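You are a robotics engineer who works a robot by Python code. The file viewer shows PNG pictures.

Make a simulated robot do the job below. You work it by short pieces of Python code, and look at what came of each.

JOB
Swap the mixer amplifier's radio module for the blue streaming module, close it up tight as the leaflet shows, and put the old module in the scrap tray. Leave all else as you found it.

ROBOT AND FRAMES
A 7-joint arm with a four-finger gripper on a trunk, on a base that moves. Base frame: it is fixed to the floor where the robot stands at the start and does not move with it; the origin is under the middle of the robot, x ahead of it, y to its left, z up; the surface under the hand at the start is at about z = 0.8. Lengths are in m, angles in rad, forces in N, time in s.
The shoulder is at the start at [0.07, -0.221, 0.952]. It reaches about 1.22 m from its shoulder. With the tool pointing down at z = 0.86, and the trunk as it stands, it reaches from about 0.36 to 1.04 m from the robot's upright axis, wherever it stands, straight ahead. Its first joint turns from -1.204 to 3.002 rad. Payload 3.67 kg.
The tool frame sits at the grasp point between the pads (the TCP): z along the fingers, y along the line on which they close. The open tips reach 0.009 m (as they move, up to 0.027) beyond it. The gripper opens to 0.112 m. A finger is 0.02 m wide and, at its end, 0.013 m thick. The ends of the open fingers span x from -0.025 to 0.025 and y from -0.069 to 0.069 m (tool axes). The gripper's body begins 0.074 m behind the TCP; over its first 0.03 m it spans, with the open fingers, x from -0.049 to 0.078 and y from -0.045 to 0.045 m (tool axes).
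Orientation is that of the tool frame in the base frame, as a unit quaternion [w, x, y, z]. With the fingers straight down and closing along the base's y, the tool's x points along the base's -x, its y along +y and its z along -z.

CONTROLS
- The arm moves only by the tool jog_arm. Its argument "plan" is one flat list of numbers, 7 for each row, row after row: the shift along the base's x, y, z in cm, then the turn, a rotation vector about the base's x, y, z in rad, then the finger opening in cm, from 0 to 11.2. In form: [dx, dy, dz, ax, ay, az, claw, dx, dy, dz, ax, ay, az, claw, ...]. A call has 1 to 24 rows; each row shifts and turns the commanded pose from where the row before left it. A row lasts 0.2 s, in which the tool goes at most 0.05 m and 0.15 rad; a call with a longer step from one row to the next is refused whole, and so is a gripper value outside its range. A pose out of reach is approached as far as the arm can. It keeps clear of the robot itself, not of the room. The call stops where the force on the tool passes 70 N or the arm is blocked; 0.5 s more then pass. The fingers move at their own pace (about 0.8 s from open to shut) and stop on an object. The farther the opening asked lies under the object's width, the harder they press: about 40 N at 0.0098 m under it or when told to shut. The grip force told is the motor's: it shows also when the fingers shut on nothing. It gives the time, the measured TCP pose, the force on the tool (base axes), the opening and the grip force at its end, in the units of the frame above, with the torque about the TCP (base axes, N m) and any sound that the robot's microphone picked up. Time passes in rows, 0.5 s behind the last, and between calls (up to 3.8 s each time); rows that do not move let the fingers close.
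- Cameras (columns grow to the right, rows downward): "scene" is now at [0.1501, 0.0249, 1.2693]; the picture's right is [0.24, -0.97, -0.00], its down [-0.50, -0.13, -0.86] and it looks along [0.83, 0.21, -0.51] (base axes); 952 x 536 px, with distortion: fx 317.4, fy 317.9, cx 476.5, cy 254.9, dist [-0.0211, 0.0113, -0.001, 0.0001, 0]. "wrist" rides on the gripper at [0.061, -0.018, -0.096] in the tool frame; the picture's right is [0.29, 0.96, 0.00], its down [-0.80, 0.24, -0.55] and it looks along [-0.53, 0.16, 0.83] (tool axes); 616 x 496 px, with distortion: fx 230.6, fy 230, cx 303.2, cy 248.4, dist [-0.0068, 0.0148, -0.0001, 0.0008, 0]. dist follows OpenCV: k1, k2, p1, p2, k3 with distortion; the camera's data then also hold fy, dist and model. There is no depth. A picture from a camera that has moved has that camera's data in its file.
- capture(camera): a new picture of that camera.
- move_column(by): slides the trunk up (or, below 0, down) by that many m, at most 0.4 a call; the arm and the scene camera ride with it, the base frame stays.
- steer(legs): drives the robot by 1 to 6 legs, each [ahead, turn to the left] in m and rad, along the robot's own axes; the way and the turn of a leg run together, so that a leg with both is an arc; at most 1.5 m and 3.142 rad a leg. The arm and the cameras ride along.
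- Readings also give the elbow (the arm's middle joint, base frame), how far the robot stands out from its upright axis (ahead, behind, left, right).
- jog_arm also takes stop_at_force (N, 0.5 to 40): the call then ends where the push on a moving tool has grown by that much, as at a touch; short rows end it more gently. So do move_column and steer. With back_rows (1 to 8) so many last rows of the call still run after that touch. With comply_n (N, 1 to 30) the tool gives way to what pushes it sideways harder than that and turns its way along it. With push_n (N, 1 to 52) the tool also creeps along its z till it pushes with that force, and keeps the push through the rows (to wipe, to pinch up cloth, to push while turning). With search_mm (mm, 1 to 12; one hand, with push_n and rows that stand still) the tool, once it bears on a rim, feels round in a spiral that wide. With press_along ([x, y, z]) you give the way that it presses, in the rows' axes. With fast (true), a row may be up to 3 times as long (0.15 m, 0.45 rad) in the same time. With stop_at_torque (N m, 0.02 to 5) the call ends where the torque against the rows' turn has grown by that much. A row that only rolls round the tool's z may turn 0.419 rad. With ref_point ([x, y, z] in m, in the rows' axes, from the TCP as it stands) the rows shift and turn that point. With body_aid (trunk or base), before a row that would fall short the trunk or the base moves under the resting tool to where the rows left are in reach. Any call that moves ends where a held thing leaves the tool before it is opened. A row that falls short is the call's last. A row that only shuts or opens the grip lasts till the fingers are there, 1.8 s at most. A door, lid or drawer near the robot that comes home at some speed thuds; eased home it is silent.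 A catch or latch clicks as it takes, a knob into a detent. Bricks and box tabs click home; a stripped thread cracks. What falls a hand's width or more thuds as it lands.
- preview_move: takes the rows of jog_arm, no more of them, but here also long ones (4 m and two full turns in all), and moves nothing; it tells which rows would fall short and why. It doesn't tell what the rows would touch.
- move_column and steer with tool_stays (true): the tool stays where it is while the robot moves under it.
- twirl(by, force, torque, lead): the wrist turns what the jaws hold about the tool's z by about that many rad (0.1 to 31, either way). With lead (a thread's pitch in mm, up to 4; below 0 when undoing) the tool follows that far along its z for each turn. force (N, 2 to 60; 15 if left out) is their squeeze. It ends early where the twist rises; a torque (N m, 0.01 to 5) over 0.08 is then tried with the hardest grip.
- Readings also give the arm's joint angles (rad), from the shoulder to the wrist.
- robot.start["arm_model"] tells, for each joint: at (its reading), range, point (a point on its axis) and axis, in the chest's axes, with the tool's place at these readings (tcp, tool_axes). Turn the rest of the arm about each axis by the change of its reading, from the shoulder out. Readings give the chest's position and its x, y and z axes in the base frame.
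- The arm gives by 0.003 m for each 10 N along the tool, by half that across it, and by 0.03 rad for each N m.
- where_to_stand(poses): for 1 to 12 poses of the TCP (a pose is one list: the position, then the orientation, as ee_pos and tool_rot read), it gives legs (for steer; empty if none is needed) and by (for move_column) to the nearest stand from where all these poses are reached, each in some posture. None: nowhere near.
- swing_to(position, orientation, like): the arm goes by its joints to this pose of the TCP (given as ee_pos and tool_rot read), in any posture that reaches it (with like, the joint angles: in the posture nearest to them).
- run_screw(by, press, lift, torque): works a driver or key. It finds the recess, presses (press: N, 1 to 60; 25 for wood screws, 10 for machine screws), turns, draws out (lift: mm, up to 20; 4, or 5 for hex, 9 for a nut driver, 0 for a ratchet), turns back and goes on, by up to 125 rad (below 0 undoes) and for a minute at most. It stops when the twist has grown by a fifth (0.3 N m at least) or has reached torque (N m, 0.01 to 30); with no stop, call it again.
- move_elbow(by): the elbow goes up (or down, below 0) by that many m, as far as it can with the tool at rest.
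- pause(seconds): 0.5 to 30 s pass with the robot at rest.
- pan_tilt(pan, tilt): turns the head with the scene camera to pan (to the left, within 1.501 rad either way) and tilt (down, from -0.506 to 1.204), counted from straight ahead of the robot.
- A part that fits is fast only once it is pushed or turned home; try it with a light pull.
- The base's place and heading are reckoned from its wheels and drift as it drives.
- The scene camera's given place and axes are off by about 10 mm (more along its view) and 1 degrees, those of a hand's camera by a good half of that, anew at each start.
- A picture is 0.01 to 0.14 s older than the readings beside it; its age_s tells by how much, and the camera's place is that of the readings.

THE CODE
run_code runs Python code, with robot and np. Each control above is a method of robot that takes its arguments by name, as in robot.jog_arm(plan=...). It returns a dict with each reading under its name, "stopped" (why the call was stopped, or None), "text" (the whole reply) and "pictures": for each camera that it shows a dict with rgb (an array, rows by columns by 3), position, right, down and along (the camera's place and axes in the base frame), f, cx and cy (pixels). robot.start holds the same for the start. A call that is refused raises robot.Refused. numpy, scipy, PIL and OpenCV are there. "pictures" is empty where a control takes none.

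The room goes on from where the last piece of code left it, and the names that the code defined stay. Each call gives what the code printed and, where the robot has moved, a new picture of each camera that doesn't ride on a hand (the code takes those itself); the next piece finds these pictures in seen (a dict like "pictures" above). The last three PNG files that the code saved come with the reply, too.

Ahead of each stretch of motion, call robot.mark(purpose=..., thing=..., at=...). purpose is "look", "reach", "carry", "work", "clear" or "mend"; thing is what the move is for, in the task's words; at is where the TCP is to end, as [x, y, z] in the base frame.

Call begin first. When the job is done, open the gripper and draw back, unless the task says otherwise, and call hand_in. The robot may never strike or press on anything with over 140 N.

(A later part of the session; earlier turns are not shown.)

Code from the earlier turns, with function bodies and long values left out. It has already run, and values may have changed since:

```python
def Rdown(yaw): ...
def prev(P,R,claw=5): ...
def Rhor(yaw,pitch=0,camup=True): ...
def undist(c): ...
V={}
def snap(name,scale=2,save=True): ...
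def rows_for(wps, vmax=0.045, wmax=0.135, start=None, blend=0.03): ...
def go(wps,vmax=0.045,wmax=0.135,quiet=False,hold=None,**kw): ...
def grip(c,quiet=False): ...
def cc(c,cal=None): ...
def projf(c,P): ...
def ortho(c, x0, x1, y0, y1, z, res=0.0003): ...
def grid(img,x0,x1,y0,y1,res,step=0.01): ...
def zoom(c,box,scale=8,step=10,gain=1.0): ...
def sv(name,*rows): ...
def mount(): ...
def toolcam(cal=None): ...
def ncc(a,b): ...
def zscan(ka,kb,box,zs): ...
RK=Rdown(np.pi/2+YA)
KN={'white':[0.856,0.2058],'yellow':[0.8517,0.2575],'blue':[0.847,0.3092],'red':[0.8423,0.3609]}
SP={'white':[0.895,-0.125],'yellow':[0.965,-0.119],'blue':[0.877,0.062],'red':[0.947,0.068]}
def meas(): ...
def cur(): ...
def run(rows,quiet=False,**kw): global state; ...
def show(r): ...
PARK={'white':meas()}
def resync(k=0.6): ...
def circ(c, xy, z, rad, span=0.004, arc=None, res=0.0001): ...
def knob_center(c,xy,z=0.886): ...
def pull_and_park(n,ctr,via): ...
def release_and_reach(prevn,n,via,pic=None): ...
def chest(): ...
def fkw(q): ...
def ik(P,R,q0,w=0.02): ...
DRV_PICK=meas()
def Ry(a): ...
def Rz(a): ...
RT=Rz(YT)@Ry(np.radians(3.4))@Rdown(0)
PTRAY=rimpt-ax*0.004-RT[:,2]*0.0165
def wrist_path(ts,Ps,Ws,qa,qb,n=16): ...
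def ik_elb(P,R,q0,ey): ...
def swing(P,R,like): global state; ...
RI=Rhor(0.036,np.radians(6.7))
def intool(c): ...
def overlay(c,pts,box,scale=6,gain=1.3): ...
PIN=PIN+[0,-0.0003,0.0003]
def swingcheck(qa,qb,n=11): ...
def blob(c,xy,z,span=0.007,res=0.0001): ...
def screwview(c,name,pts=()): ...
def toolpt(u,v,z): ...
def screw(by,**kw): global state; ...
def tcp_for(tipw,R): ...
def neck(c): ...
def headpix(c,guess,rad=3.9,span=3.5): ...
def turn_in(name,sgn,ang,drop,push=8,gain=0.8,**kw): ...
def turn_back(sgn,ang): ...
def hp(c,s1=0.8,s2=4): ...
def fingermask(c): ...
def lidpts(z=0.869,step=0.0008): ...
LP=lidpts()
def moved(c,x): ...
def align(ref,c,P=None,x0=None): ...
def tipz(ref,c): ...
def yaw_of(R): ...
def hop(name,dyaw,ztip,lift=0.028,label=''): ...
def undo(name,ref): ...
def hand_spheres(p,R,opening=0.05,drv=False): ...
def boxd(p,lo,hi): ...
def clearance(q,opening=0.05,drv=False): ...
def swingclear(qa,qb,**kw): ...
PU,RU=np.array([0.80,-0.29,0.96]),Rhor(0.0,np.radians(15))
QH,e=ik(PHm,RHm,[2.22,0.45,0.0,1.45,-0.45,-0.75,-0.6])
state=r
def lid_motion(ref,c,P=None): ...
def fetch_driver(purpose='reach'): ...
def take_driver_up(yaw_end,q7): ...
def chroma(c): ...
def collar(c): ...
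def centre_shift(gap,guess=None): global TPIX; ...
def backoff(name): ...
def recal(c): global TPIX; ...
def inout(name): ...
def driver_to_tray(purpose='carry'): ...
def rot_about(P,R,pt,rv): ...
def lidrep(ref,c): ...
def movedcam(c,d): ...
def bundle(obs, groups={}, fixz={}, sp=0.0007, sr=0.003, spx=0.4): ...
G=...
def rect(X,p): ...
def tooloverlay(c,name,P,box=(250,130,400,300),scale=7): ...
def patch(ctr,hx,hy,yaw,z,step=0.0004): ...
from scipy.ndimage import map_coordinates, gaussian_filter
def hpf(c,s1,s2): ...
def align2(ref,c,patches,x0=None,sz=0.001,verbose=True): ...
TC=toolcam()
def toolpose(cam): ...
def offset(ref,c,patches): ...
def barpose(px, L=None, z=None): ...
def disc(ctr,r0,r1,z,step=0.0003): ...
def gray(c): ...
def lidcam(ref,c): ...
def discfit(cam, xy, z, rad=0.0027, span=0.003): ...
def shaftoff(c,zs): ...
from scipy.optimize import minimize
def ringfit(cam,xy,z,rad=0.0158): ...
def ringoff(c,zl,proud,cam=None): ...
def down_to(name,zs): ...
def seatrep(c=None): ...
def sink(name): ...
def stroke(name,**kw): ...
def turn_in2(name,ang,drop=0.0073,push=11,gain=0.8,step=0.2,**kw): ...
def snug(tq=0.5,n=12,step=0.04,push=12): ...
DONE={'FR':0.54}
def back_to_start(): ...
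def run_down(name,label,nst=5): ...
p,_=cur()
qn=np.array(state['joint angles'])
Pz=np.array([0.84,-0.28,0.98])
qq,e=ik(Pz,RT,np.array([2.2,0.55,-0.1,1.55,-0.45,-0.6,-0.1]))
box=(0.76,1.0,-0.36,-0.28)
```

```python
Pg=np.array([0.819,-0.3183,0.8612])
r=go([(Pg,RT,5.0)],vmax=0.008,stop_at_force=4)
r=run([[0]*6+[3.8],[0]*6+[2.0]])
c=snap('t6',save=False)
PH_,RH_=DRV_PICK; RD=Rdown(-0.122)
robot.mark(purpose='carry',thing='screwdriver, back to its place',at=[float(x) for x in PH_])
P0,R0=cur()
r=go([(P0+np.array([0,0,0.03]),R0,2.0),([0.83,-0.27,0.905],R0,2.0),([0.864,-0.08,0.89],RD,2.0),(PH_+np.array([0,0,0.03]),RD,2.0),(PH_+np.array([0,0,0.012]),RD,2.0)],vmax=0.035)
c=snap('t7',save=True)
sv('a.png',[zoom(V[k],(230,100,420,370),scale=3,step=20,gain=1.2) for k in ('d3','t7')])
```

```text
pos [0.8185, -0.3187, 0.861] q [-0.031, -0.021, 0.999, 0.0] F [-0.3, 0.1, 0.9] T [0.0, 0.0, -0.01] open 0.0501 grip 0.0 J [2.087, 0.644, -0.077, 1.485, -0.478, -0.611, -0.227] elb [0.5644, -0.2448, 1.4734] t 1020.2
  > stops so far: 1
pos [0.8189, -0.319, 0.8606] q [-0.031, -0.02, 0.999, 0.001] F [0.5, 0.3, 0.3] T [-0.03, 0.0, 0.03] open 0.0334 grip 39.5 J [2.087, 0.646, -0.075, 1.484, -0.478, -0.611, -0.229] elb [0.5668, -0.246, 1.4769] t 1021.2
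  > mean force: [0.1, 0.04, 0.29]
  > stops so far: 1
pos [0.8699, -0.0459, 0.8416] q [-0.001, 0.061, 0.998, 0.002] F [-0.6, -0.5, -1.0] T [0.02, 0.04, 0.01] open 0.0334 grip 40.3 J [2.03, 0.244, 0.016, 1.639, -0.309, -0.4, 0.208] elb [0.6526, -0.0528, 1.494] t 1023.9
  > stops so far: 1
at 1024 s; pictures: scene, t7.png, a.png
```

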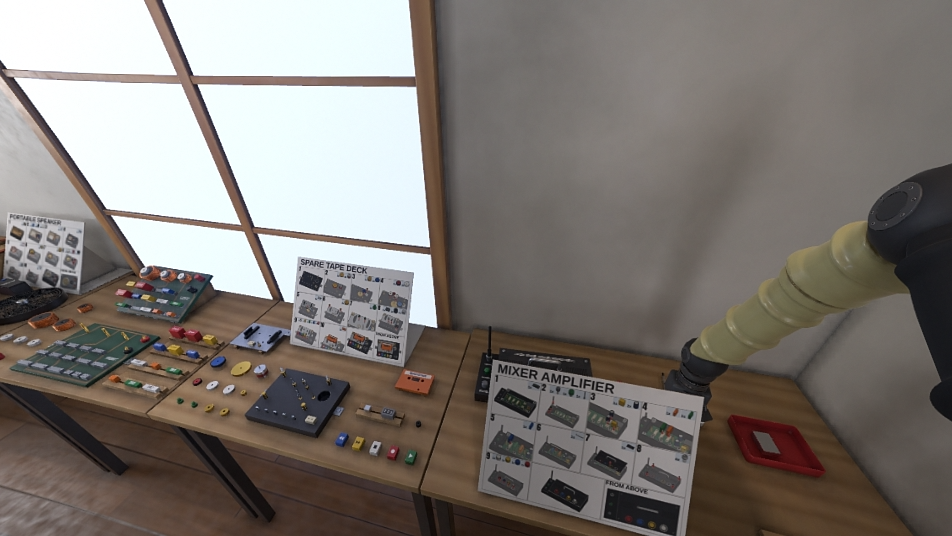

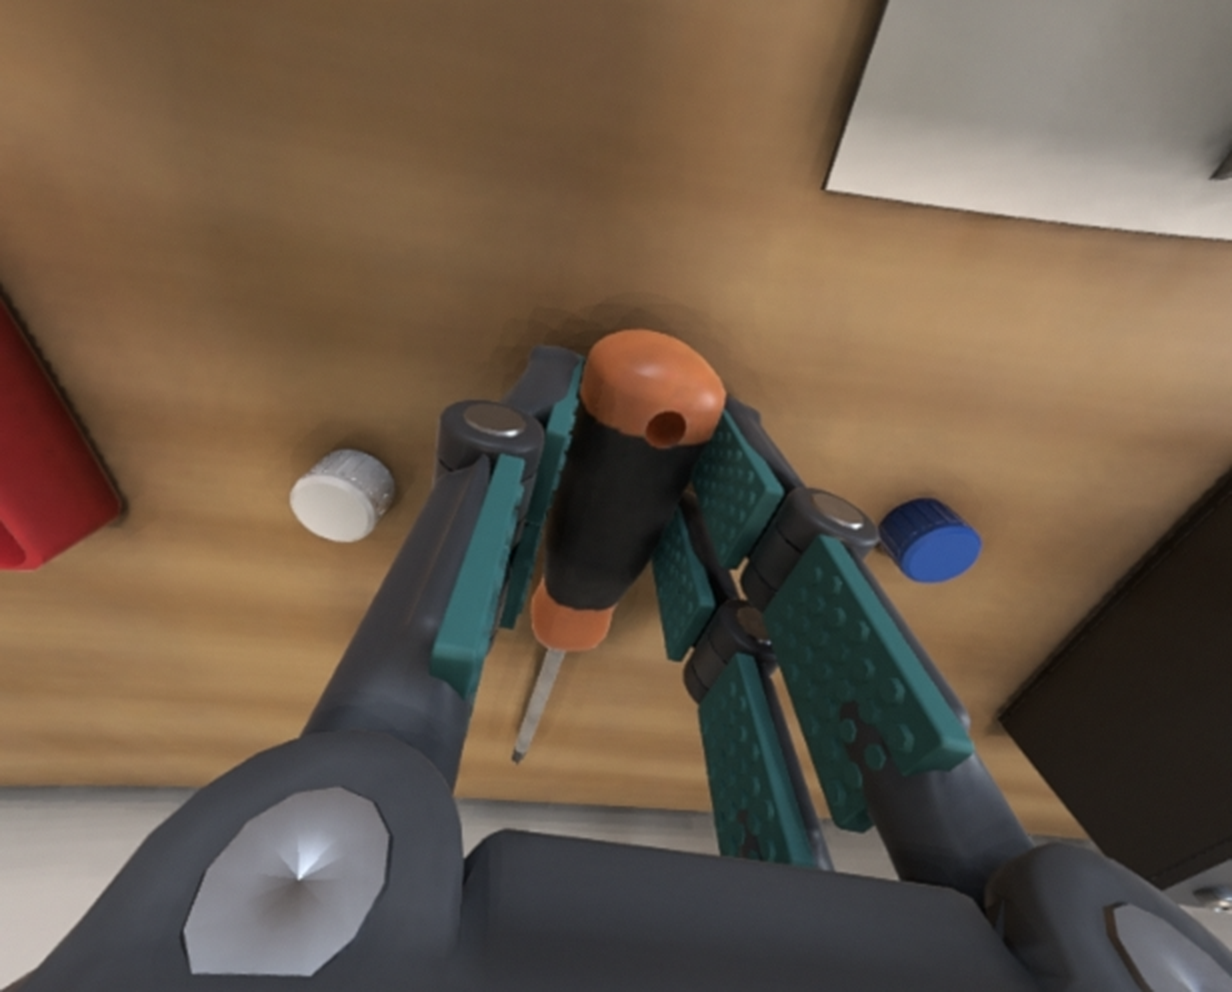

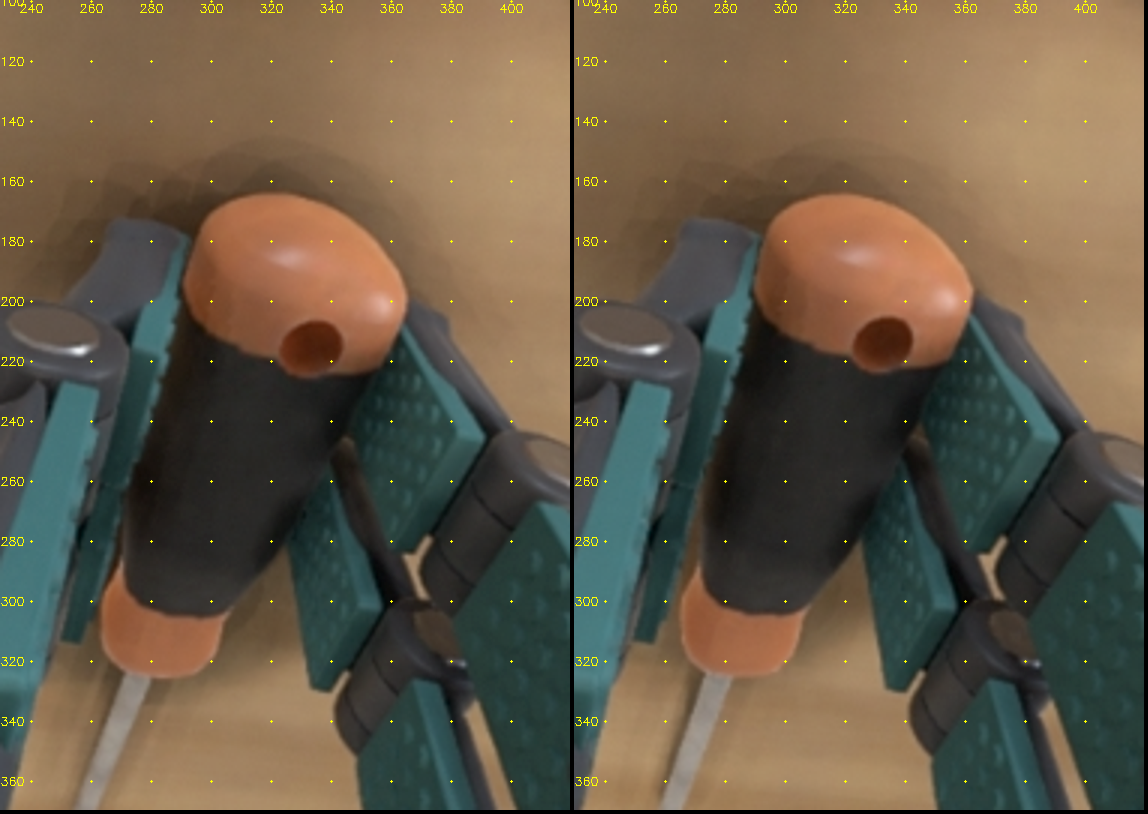

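```python
r=go([(PH_+np.array([0,0,-0.002]),RD,2.0)],vmax=0.002,stop_at_force=2.5)
robot.mark(purpose='clear',thing='screwdriver',at=[float(x) for x in PH_+np.array([0,0,0.06])])
r=run([[0]*6+[3.3],[0]*6+[3.9],[0]*6+[4.8]])
c=snap('t8',save=True)
print(PARK,SP,KN)
for k in ('t7','t8'):
    print(k,{n:np.round(circ(V[k],np.array(SP[n][:2])+np.array([0.008,0]),0.817,0.0112,span=0.007),4) for n in ('white','blue')})
for k in ('r3',):
    print(k,{n:np.round(circ(V[k],np.array(SP[n][:2])+np.array([0.008,0]),0.817,0.0112,span=0.007),4) for n in SP})
box=(0.84,1.02,-0.16,0.10)
sv('o.png',[grid(ortho(cc(V[k]),*box,0.817,0.0003),*box,0.0003) for k in ('r3',)],[grid(ortho(cc(V[k]),*box,0.817,0.0003),*box,0.0003) for k in ('t8',)])
```

```text
pos [0.8684, -0.0458, 0.8346] q [-0.002, 0.061, 0.998, 0.001] F [-0.1, -0.3, -0.6] T [0.03, 0.06, 0.0] open 0.0334 grip 39.8 J [2.014, 0.243, 0.016, 1.63, -0.307, -0.394, 0.206] elb [0.6569, -0.0552, 1.4858] t 1026.1
  > stops so far: 1
  > stopped in row 9: the force on the tool changed by as much as was asked; the commanded pose now lies on the row's line, as far along as the tool got
pos [0.868, -0.0461, 0.8343] q [-0.001, 0.062, 0.998, -0.002] F [-0.6, -0.3, 0.3] T [-0.01, 0.02, -0.04] open 0.0482 grip 0.0 J [2.014, 0.236, 0.01, 1.632, -0.307, -0.391, 0.209] elb [0.6574, -0.05, 1.4862] t 1027.6
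  > mean force: [-0.06, -0.04, -0.21]
  > stops so far: 1
{'white': (array([ 0.8945, -0.1265,  0.8297]), array([[ 0.0918, -0.9958, -0.004 ],
       [-0.9958, -0.0918, -0.0044],
       [ 0.004 ,  0.0044, -1.    ]])), 'yellow': (array([ 0.966 , -0.1202,  0.8301]), array([[ 0.0933, -0.9956,  0.    ],
       [-0.9956, -0.0933, -0.    ],
       [ 0.    ,  0.    , -1.    ]])), 'blue': (array([0.8774, 0.0612, 0.8284]), array([[ 0.0834, -0.9965,  0.    ],
       [-0.9965, -0.0834, -0.    ],
       [ 0.    ,  0.    , -1.    ]])), 'red': (array([0.9475, 0.0676, 0.8302]), array([[ 0.089 , -0.996 ,  0.0042],
       [-0.996 , -0.089 ,  0.0016],
       [-0.0012, -0.0043, -1.    ]]))} {'white': [0.895, -0.125], 'yellow': [0.965, -0.119], 'blue': [0.877, 0.062], 'red': [0.947, 0.068]} {'white': [0.856, 0.2058], 'yellow': [0.8517, 0.2575], 'blue': [0.847, 0.3092], 'red': [0.8423, 0.3609]}
t7 {'white': array([ 0.8974, -0.1256]), 'blue': array([0.8856, 0.0606])}
t8 {'white': array([ 0.8982, -0.1272]), 'blue': array([0.8862, 0.06  ])}
r3 {'white': array([ 0.8986, -0.1258]), 'yellow': array([ 0.9702, -0.1204]), 'blue': array([0.8872, 0.0628]), 'red': array([0.958 , 0.0666])}
at 1028 s; pictures: scene, t8.png, o.png
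```

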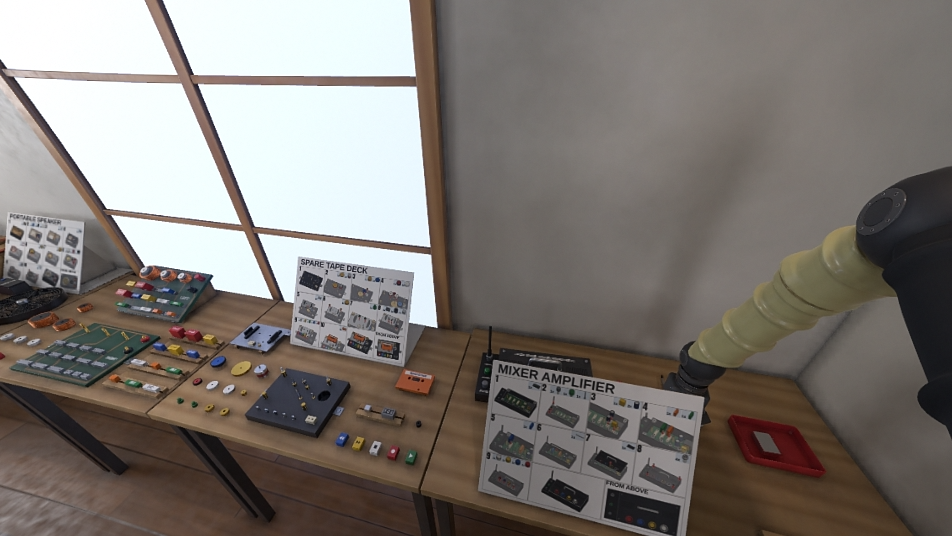

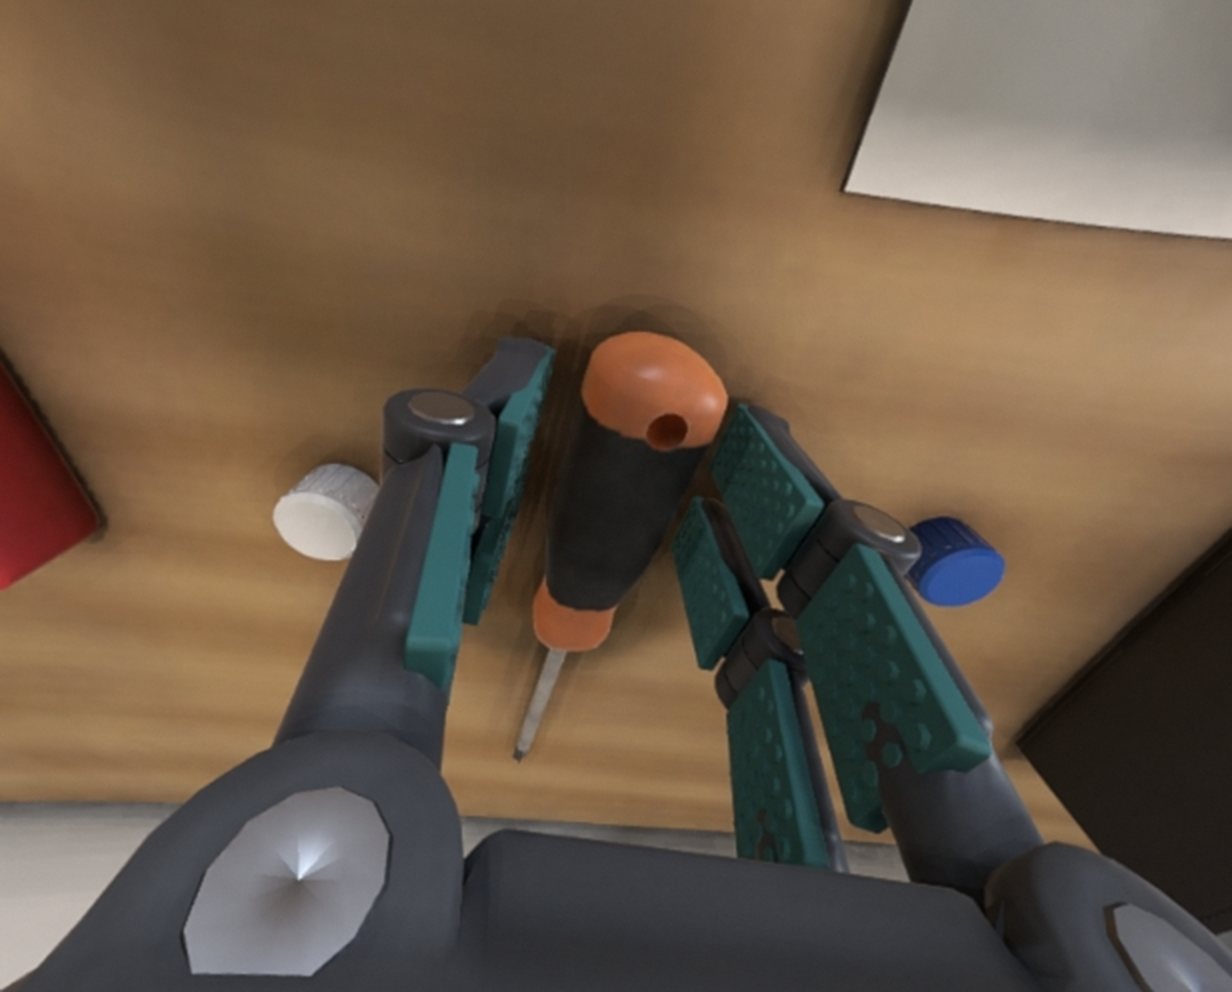

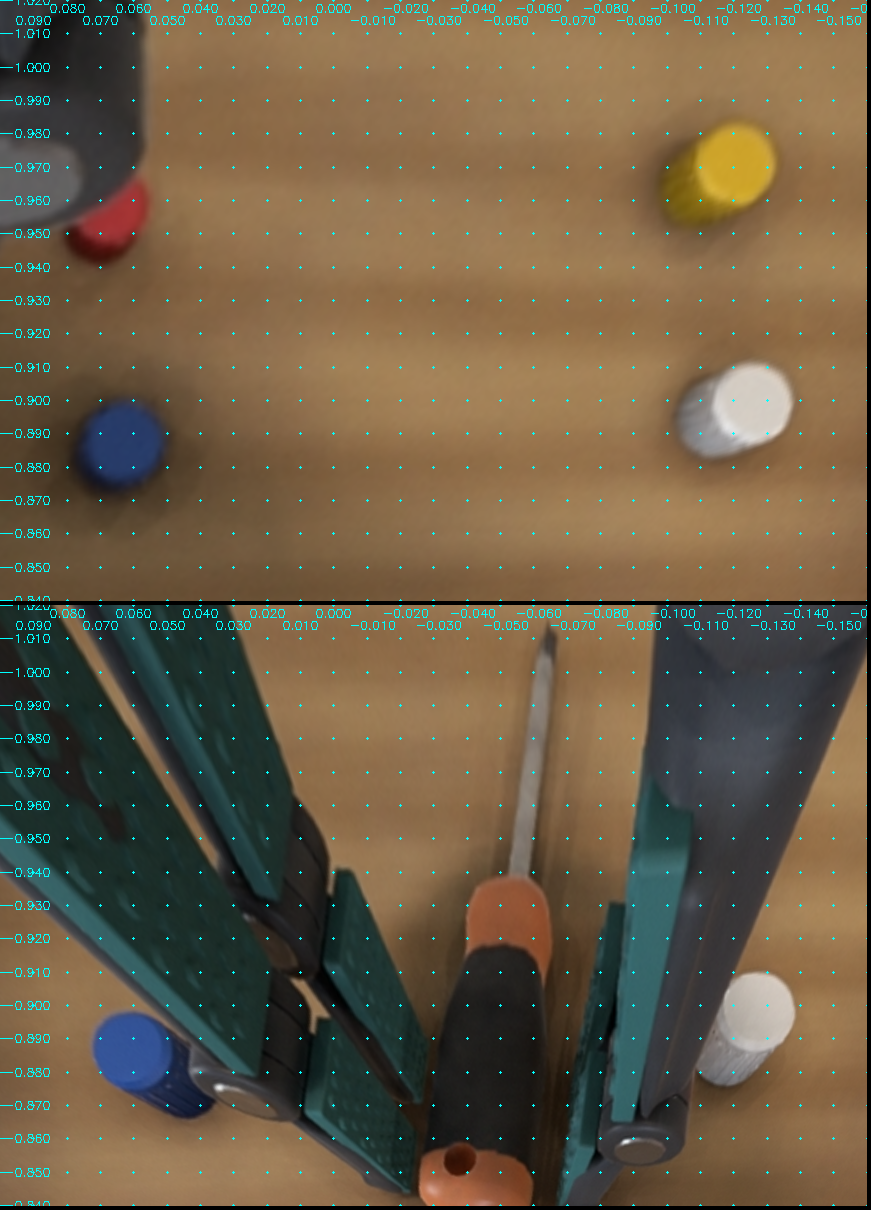

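```python
KP={'white':np.array([0.8982,-0.1265]),'yellow':np.array([0.970,-0.1204]),'blue':np.array([0.8863,0.061]),'red':np.array([0.9575,0.0666])}
KREF={'white':'k3','yellow':'k5','blue':'blue_b','red':'red_b'}
P0,R0=cur()
robot.mark(purpose='reach',thing='white knob',at=[0.898,-0.1265,0.83])
r=go([(P0+np.array([0,0,0.045]),R0,4.8),([0.885,-0.085,0.895],Rdown(0.8),4.4),(np.r_[KP['white'],0.875],RK,4.2),(np.r_[KP['white'],0.855],RK,4.2)])
c=snap('u1',save=True)
print(knob_center(c,KP['white'],0.817), G)
sv('a.png',[zoom(V[k],(270,150,370,270),scale=3,step=20,gain=1.2) for k in ('k3','k4','k5','blue_b')],[zoom(V[k],(270,150,370,270),scale=3,step=20,gain=1.2) for k in ('red_b','p1','p2','u1')])
```

```text
pos [0.8985, -0.1285, 0.853] q [0.001, 0.739, -0.674, -0.001] F [-0.1, 0.0, 0.0] T [-0.02, -0.01, -0.01] open 0.0424 grip 0.1 J [1.974, 0.597, 0.304, 1.517, -0.922, -0.658, -1.286] elb [0.601, -0.2138, 1.441] t 1031.3
  > stops so far: 1
[ 0.899  -0.1277] {'bar': ['bar_Rback', 'bar_Rfront', 'bar_Lback', 'bar_Lfront'], 'pin': ['pinR', 'pinL'], 'mod': ['echo_fr', 'echo_fl', 'echo_bl', 'tone_fr', 'tone_fl', 'radio_fr', 'radio_fl', 'radio_bl', 'radio_br', 'echo_br'], 'sh': ['white', 'yellow', 'blue', 'red']}
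at 1031 s; pictures: scene, u1.png, a.png
```

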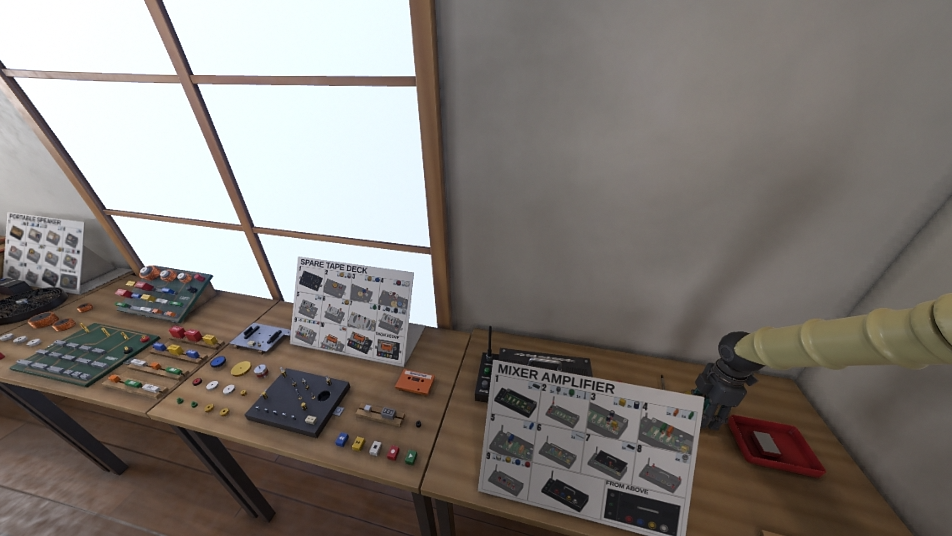

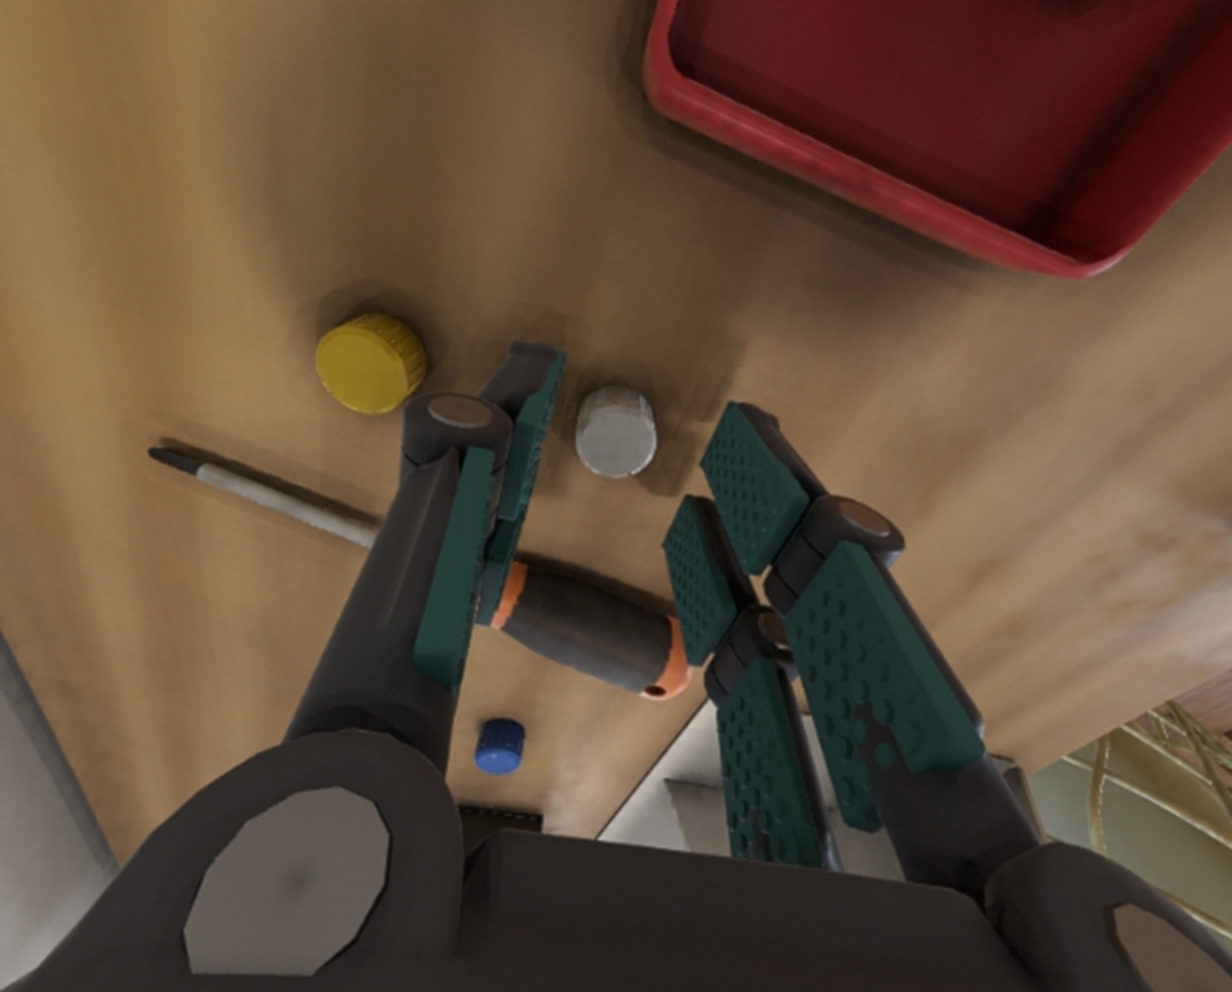

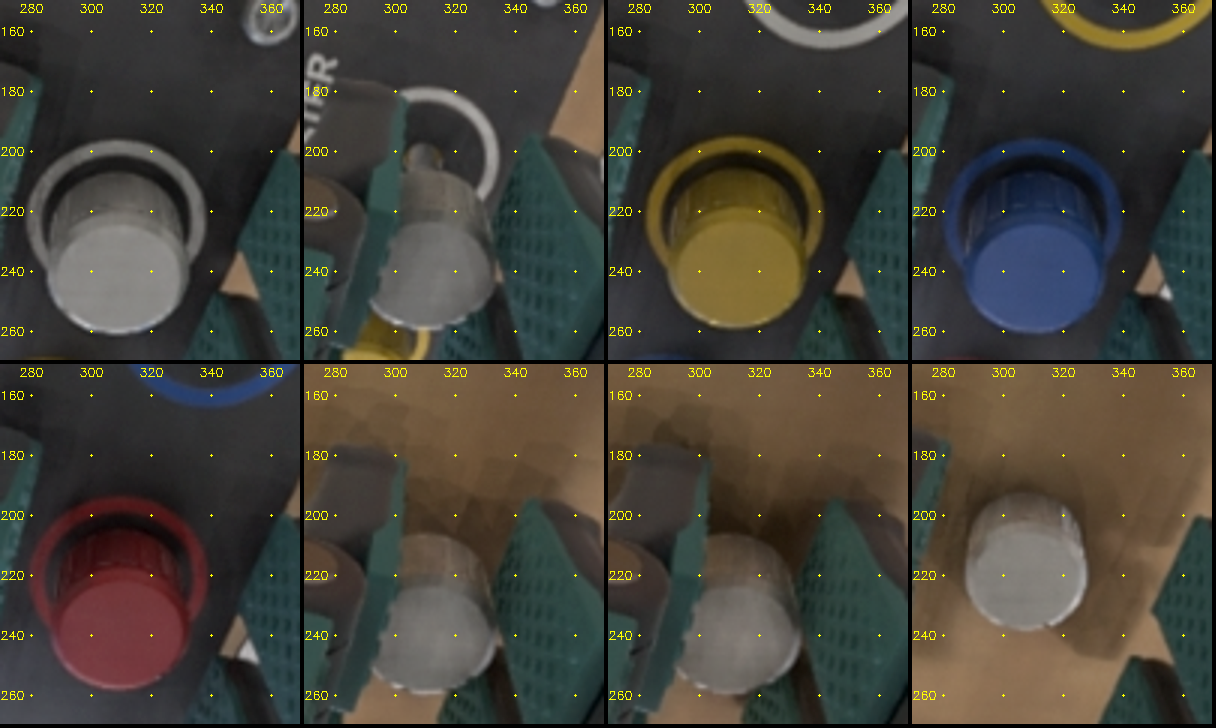

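```python
def knob_in_hand(c,z=0.0125):
    tc=dict(TC); tc['rgb']=c['rgb']; g=gray(c)
    th=np.linspace(np.pi*0.55,np.pi*1.40,40)   # far rim of the top, free of the pads
    def samp(cx,cy,r,t,zz):
        P=np.c_[cx+r*np.cos(t),cy+r*np.sin(t),np.full(len(t),zz)]; u=projf(tc,P); return np.array([map_coordinates(c['rgb'][...,k].astype(np.float32),u.T[::-1],order=1) for k in range(3)])
    def f(p):
        d=samp(p[0],p[1],0.0118-0.0005,th,z)-samp(p[0],p[1],0.0118+0.0005,th,z)
        return -np.mean(np.sqrt(np.linalg.norm(d,axis=0)))
    gs=[(f((a,b)),a,b) for a in np.arange(-0.003,0.0031,0.0003) for b in np.arange(-0.002,0.0021,0.0003)]
    p=np.array(min(gs)[1:]); return minimize(f,p,method='Nelder-Mead',options=dict(xatol=1e-6,fatol=1e-4,initial_simplex=[p,p+[2e-4,0],p+[0,2e-4]])).x
def knob_offset(n,c,verbose=True):
    ref=V[KREF[n]]; pr,Rr=toolpose(cc(ref)); S=pr+Rr@np.r_[knob_in_hand(ref),0.0125]
    cm,x,cnt=align(ref,c); pn,Rn=toolpose(cm); kh=knob_in_hand(c)
    top=pn+Rn@np.r_[kh,0.0125]; bot=pn+Rn@np.r_[kh,0.0285]
    if verbose: print(n,'in hand',(kh*1000).round(2),'ref',(knob_in_hand(ref)*1000).round(2),'bottom off mm',((bot-S)[:2]*1000).round(2),'height over seat %.2f'%((top-S)[2]*1000),'tilt',Rn[:2,2].round(4),cnt,np.round(x,4))
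    return (S-bot)[:2],(top-S)[2]
def pick_knob(n,via,xy=None):
    ctr=knob_center(snap('tmp',save=False),KP[n],0.817) if xy is None else xy
    p,_=meas(); P0,_=cur(); tgt=np.r_[P0[:2]+ctr-p[:2],0.8297]; assert np.linalg.norm(tgt[:2]-KP[n])<0.005,tgt
    r=go([(tgt+np.array([0,0,0.008]),RK,3.8),(tgt,RK,3.6)],vmax=0.01,quiet=True)
    r=grip(1.2); snap(n+'_g',save=False)
    robot.mark(purpose='carry',thing=n+' knob',at=list(KN[n])+[0.8985])
    r=go([(tgt+np.array([0,0,0.04]),RK,1.2)]+[(np.array(v),RK,1.2) for v in via]+[(np.r_[KN[n],0.93],RK,1.2),(np.r_[KN[n],0.9145],RK,1.2)])
    c=snap(n+'_h',save=True); return knob_offset(n,c)
print(knob_offset('white',V['k4']))
d,h=pick_knob('white',[(0.893,-0.09,0.905),(0.862,0.15,0.935)])
```

```text
white in hand [ 1.52 -0.31] ref [ 0.57 -1.02] bottom off mm [ 0.86 -0.62] height over seat 30.97 tilt [-0.0074  0.008 ] 15942 [ 0.0017  0.0081  0.0027  0.0023 -0.0004 -0.0001]
(array([-0.0009,  0.0006]), np.float64(0.03097337220391494))
pos [0.8986, -0.1272, 0.8286] q [0.001, 0.738, -0.675, 0.0] F [0.5, -0.1, -1.2] T [-0.01, 0.03, 0.02] open 0.0215 grip 35.7 J [1.929, 0.593, 0.318, 1.492, -0.93, -0.639, -1.285] elb [0.6075, -0.2117, 1.4243] t 1033.0
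  > mean force: [0.39, -0.01, 0.19]
  > stops so far: 1
pos [0.8569, 0.2035, 0.9107] q [0.0, 0.738, -0.675, 0.0] F [-0.1, -0.2, 0.5] T [0.02, 0.0, 0.04] open 0.0215 grip 35.5 J [2.073, 0.148, 0.41, 1.719, -0.859, -0.579, -0.798] elb [0.6536, 0.0077, 1.5244] t 1035.7
  > stops so far: 1
white in hand [-0.06  0.2 ] ref [ 0.57 -1.02] bottom off mm [-1.04 -0.25] height over seat 13.96 tilt [-0.0062  0.0037] 15890 [ 0.0019  0.0065 -0.0107 -0.0008 -0.0001  0.0007]
at 1036 s; pictures: scene, white_h.png
```

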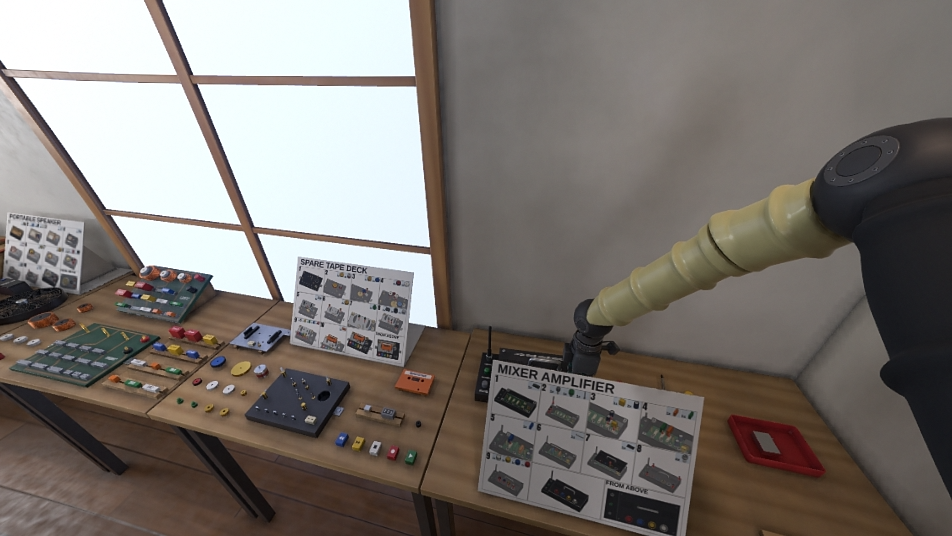

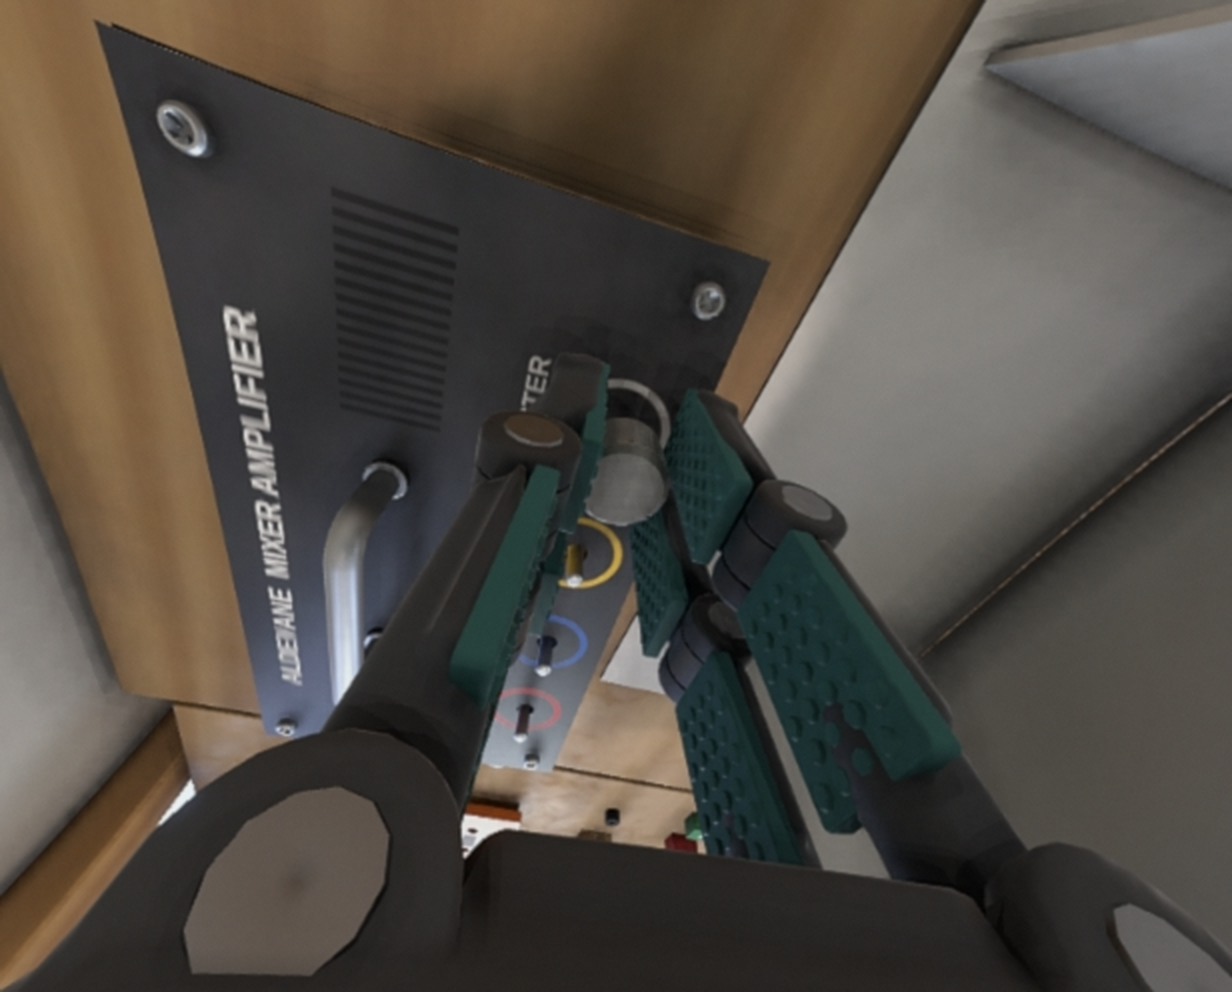

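```python
LP2=LP.copy(); LP2[:,2]=0.8665
cg1=cc(V['g1'])
Rw=ringfit(cg1,KN['white'][:2],0.8665); Ry_=ringfit(cg1,KN['yellow'][:2],0.8665); print(Rw,Ry_)
u_=np.array([-np.sin(0.0916),np.cos(0.0916)])
mid=(Rw[:2]+Ry_[:2])/2
SH={n:mid+u_*0.0519*(i-0.5)+np.array([0.0001,0.0001]) for i,n in enumerate(['white','yellow','blue','red'])}; print(SH)
def knob_offset2(n,c):
    cm,x,cnt=align(V['g1'],c,LP2); pn,Rn=toolpose(cm); kh=knob_in_hand(c)
    dep=0.0125+kh[0]/0.55; kh2=knob_in_hand(c,dep)
    bot=pn+Rn@np.r_[kh2,dep+0.016]
    print(n,'depth %.4f'%dep,'in hand',(kh2*1000).round(2),'bottom off mm',((bot[:2]-SH[n])*1000).round(2),'bottom over lid %.2f'%((bot[2]-0.8665)*1000),'tilt',Rn[:2,2].round(4),cnt,np.round(x,4))
    # check on the other shafts
    return SH[n]-bot[:2],bot[2]-0.8665,cm
d2,h2,cm=knob_offset2('white',V['white_h'])
for n in ('yellow','blue'): print(n,((discfit(cm,SH[n],0.8802,span=0.002)-SH[n])*1000).round(2))
for k,n in (('k3','white'),('k5','yellow'),('blue_b','blue'),('red_b','red')):
    cm_,x,cnt=align(V['g1'],V[k],LP2); pn,Rn=toolpose(cm_)
    for dep in (0.0125,0.0145):
        t=pn+Rn@np.r_[knob_in_hand(V[k],dep),dep]; print(k,dep,((t[:2]-SH[n])*1000).round(2),'top over lid',round(t[2]-0.8665,4),cnt)
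```

```text
[0.856  0.2061 0.0157] [0.8512 0.2577 0.0157]
{'white': array([0.8561, 0.2062]), 'yellow': array([0.8513, 0.2579]), 'blue': array([0.8466, 0.3096]), 'red': array([0.8418, 0.3612])}
white depth 0.0124 in hand [0.02 0.16] bottom off mm [-1.06 -0.36] bottom over lid 16.94 tilt [ 0.0024 -0.0029] 8736 [-0.0047 -0.0022 -0.0109 -0.0031  0.0016  0.0004]
yellow [-0.32  0.69]
blue [0.07 0.41]
k3 0.0125 [-0.37  0.11] top over lid 0.0188 8717
k3 0.0145 [-0.93  1.52] top over lid 0.0168 8717
k5 0.0125 [ 0.87 -1.46] top over lid 0.0214 11439
k5 0.0145 [ 0.31 -0.12] top over lid 0.0194 11439
blue_b 0.0125 [ 0.47 -0.18] top over lid 0.0197 5762
blue_b 0.0145 [-0.07  1.2 ] top over lid 0.0177 5762
red_b 0.0125 [7.56 6.16] top over lid 0.0597 122
red_b 0.0145 [7.09 7.58] top over lid 0.0577 122
at 1036 s; pictures: none, as the robot has not moved
```

```python
def lower_knob(n,d,h):
    robot.mark(purpose='work',thing=n+' knob',at=list(KN[n])+[0.8975])
    P0,R0=cur(); P1=P0+np.r_[d,-0.001]
    r=go([(P1,R0,1.2),(P1+np.array([0,0,-(h-0.003)]),R0,1.2)],vmax=0.002,stop_at_force=5)
    c=snap(n+'_t',save=True); return r,c
r,c=lower_knob('white',np.array([0.001,0.0006]),h2)
o=knob_offset('white',c); o=knob_offset2('white',c)
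```

```text
pos [0.8573, 0.2061, 0.9087] q [-0.001, 0.738, -0.675, 0.001] F [-0.3, -0.6, 0.2] T [-0.04, -0.02, 0.0] open 0.0215 grip 35.7 J [2.068, 0.145, 0.408, 1.714, -0.86, -0.574, -0.798] elb [0.6521, 0.0085, 1.5207] t 1037.3
  > stops so far: 1
  > stopped in row 6: the force on the tool changed by as much as was asked; the commanded pose now lies on the row's line, as far along as the tool got
white in hand [-0.22  0.05] ref [ 0.57 -1.02] bottom off mm [-0.5   1.08] height over seat 9.97 tilt [-0.0056  0.0028] 15977 [ 0.0042  0.0059 -0.0089  0.0006  0.0001  0.0014]
white depth 0.0121 in hand [ 0.12 -0.08] bottom off mm [-0.48  0.78] bottom over lid 12.93 tilt [ 0.0063 -0.0045] 8784 [-0.0031 -0.006  -0.0101 -0.0022  0.0019  0.0009]
at 1037 s; pictures: scene, white_t.png
```

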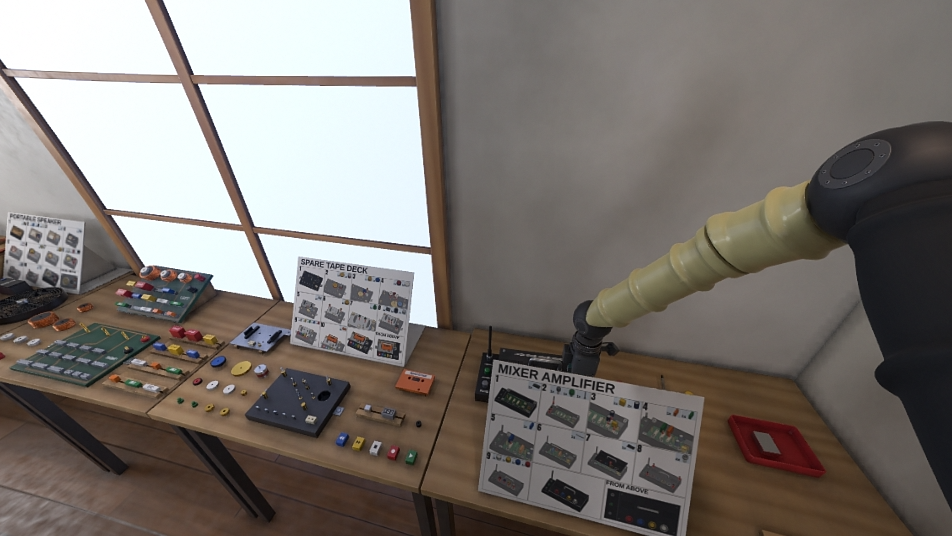

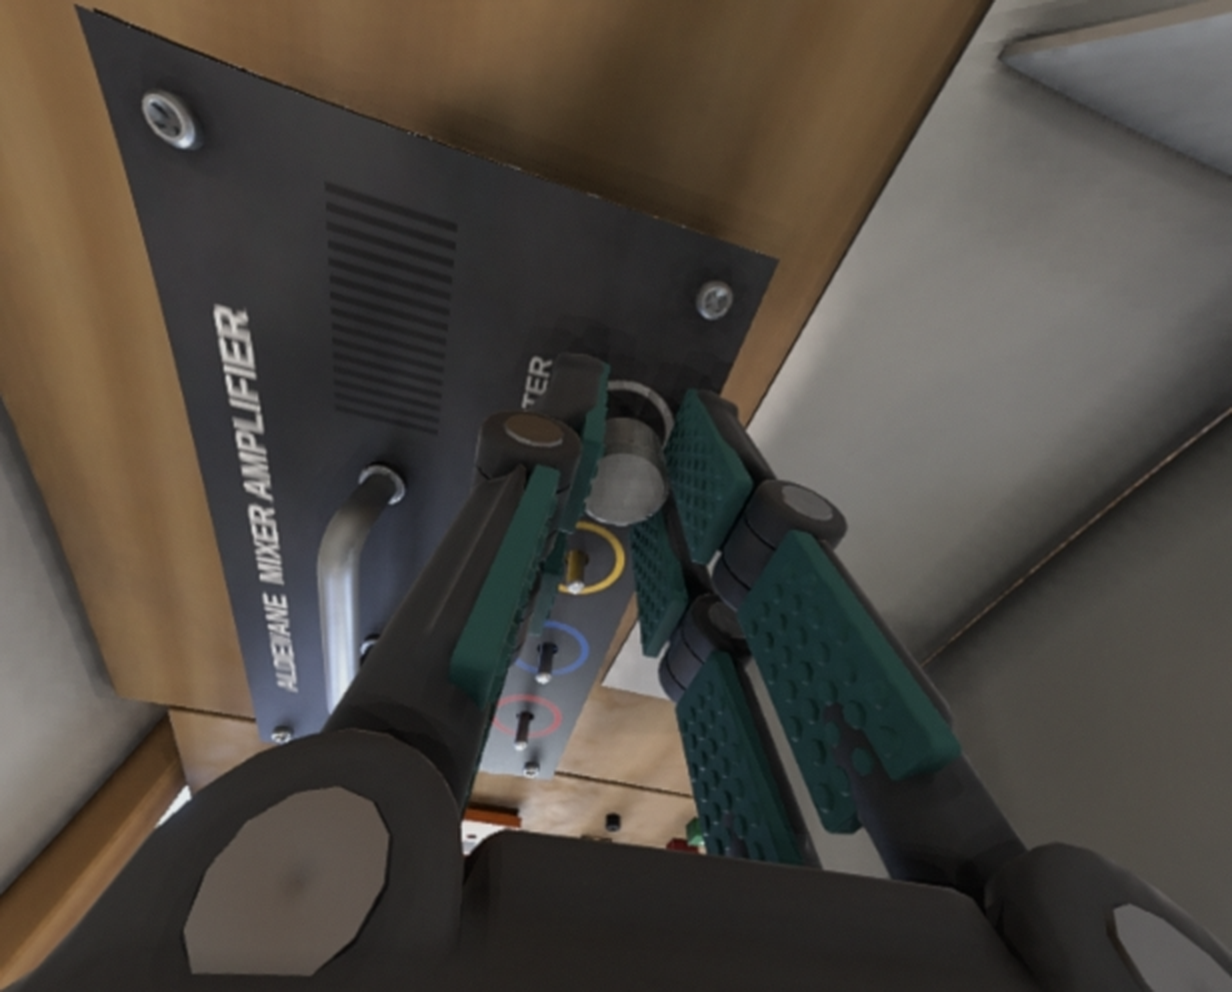

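```python
r=run([[0.05,-0.05,0,0,0,0,1.2]]+[[0]*6+[1.2]]*0,True)
r=run([[0]*6+[1.2]]*4,push_n=20,search_mm=2)
c=snap('white_s',save=True)
o=knob_offset('white',c); o=knob_offset2('white',c)
```

```text
pos [0.8572, 0.2043, 0.8968] q [-0.002, 0.737, -0.676, -0.006] F [-2.8, -0.1, 1.6] T [-0.08, -0.03, -0.02] open 0.0215 grip 35.4 J [2.047, 0.148, 0.407, 1.703, -0.857, -0.565, -0.806] elb [0.6581, 0.006, 1.5087] t 1040.5
  > mean force: [-0.84, -1.47, 6.7]
  > the tool went since the first touch: [-0.0002, -0.0005, -0.0008]
  > heard: snap
  > stops so far: 1
  > stopped in row 4: it sank and bears again, or is held from two sides; the commanded pose is now the measured one
white in hand [-0.22  0.24] ref [ 0.57 -1.02] bottom off mm [-0.8   0.82] height over seat -1.02 tilt [-0.0071  0.0117] 15705 [ 0.0012  0.0018 -0.0085 -0.0005  0.0006 -0.0007]
white depth 0.0121 in hand [0.11 0.12] bottom off mm [-0.58  0.39] bottom over lid 2.20 tilt [-0.0004  0.0056] 8549 [-0.0049 -0.0049 -0.0092 -0.0025  0.0021 -0.0012]
at 1041 s; pictures: scene, white_s.png
```

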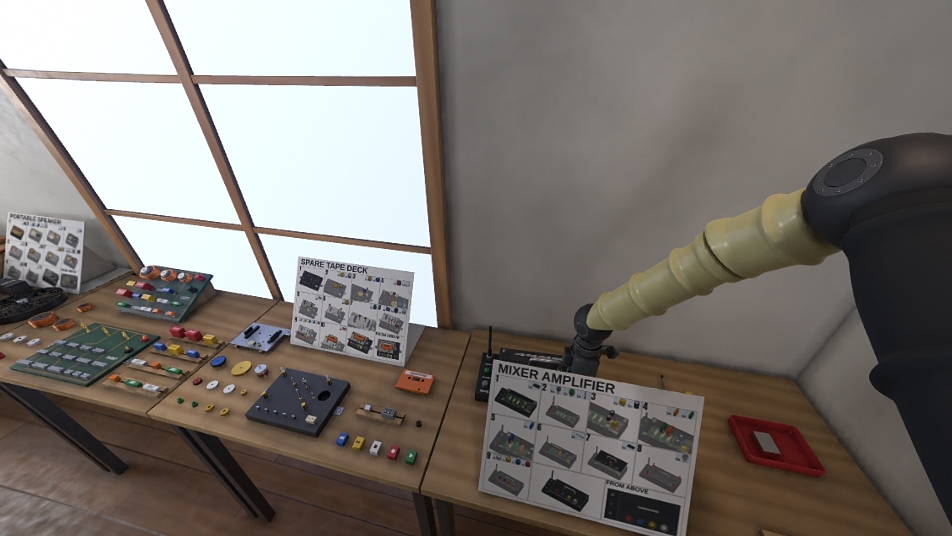

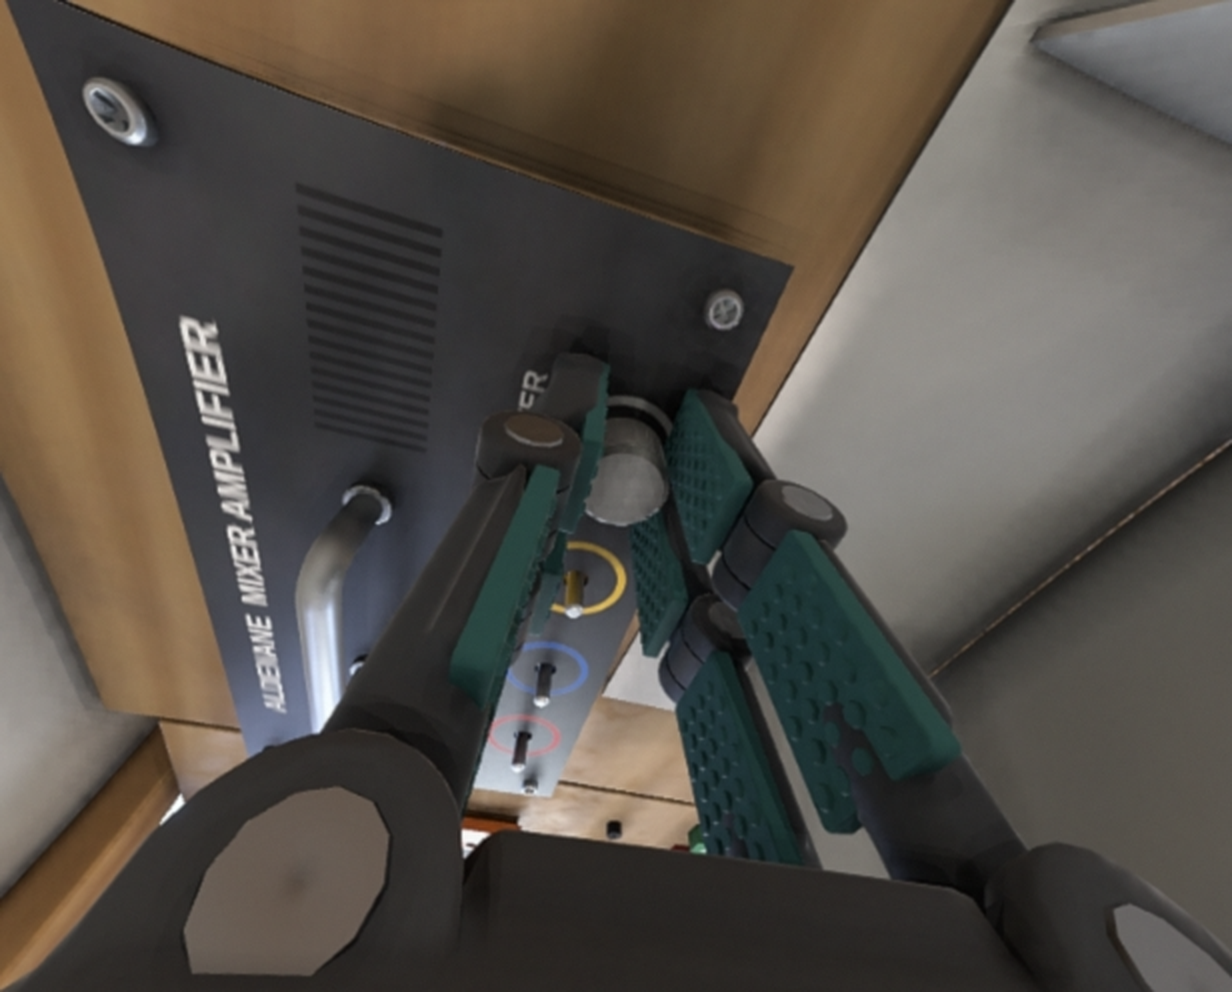

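```python
def pull_check(n,f=3.0):
    fz=state['wrist_force'][2]; up=max(fz,0)*0.03+f*0.03+0.02
    r=run([[0,0,up/2,0,0,0,1.2]]*2+[[0]*6+[1.2]]*3)
    c=snap(n+'_p',save=False); o=knob_offset2(n,c) if n!='red' else None
    return r,up
r,up=pull_check('white')
```

```text
pos [0.8572, 0.2042, 0.8968] q [-0.003, 0.737, -0.676, -0.006] F [-4.7, -0.1, -1.4] T [0.03, -0.15, -0.04] open 0.0215 grip 35.6 J [2.049, 0.148, 0.407, 1.705, -0.857, -0.56, -0.805] elb [0.655, 0.0081, 1.5092] t 1041.6
  > mean force: [-4.36, -0.25, -1.98]
  > stops so far: 1
white depth 0.0121 in hand [ 0.08 -0.18] bottom off mm [-0.23  0.44] bottom over lid 2.19 tilt [0.0017 0.0078] 8667 [-0.0065 -0.0047 -0.0106 -0.0022  0.0014 -0.0012]
at 1042 s; pictures: scene
```

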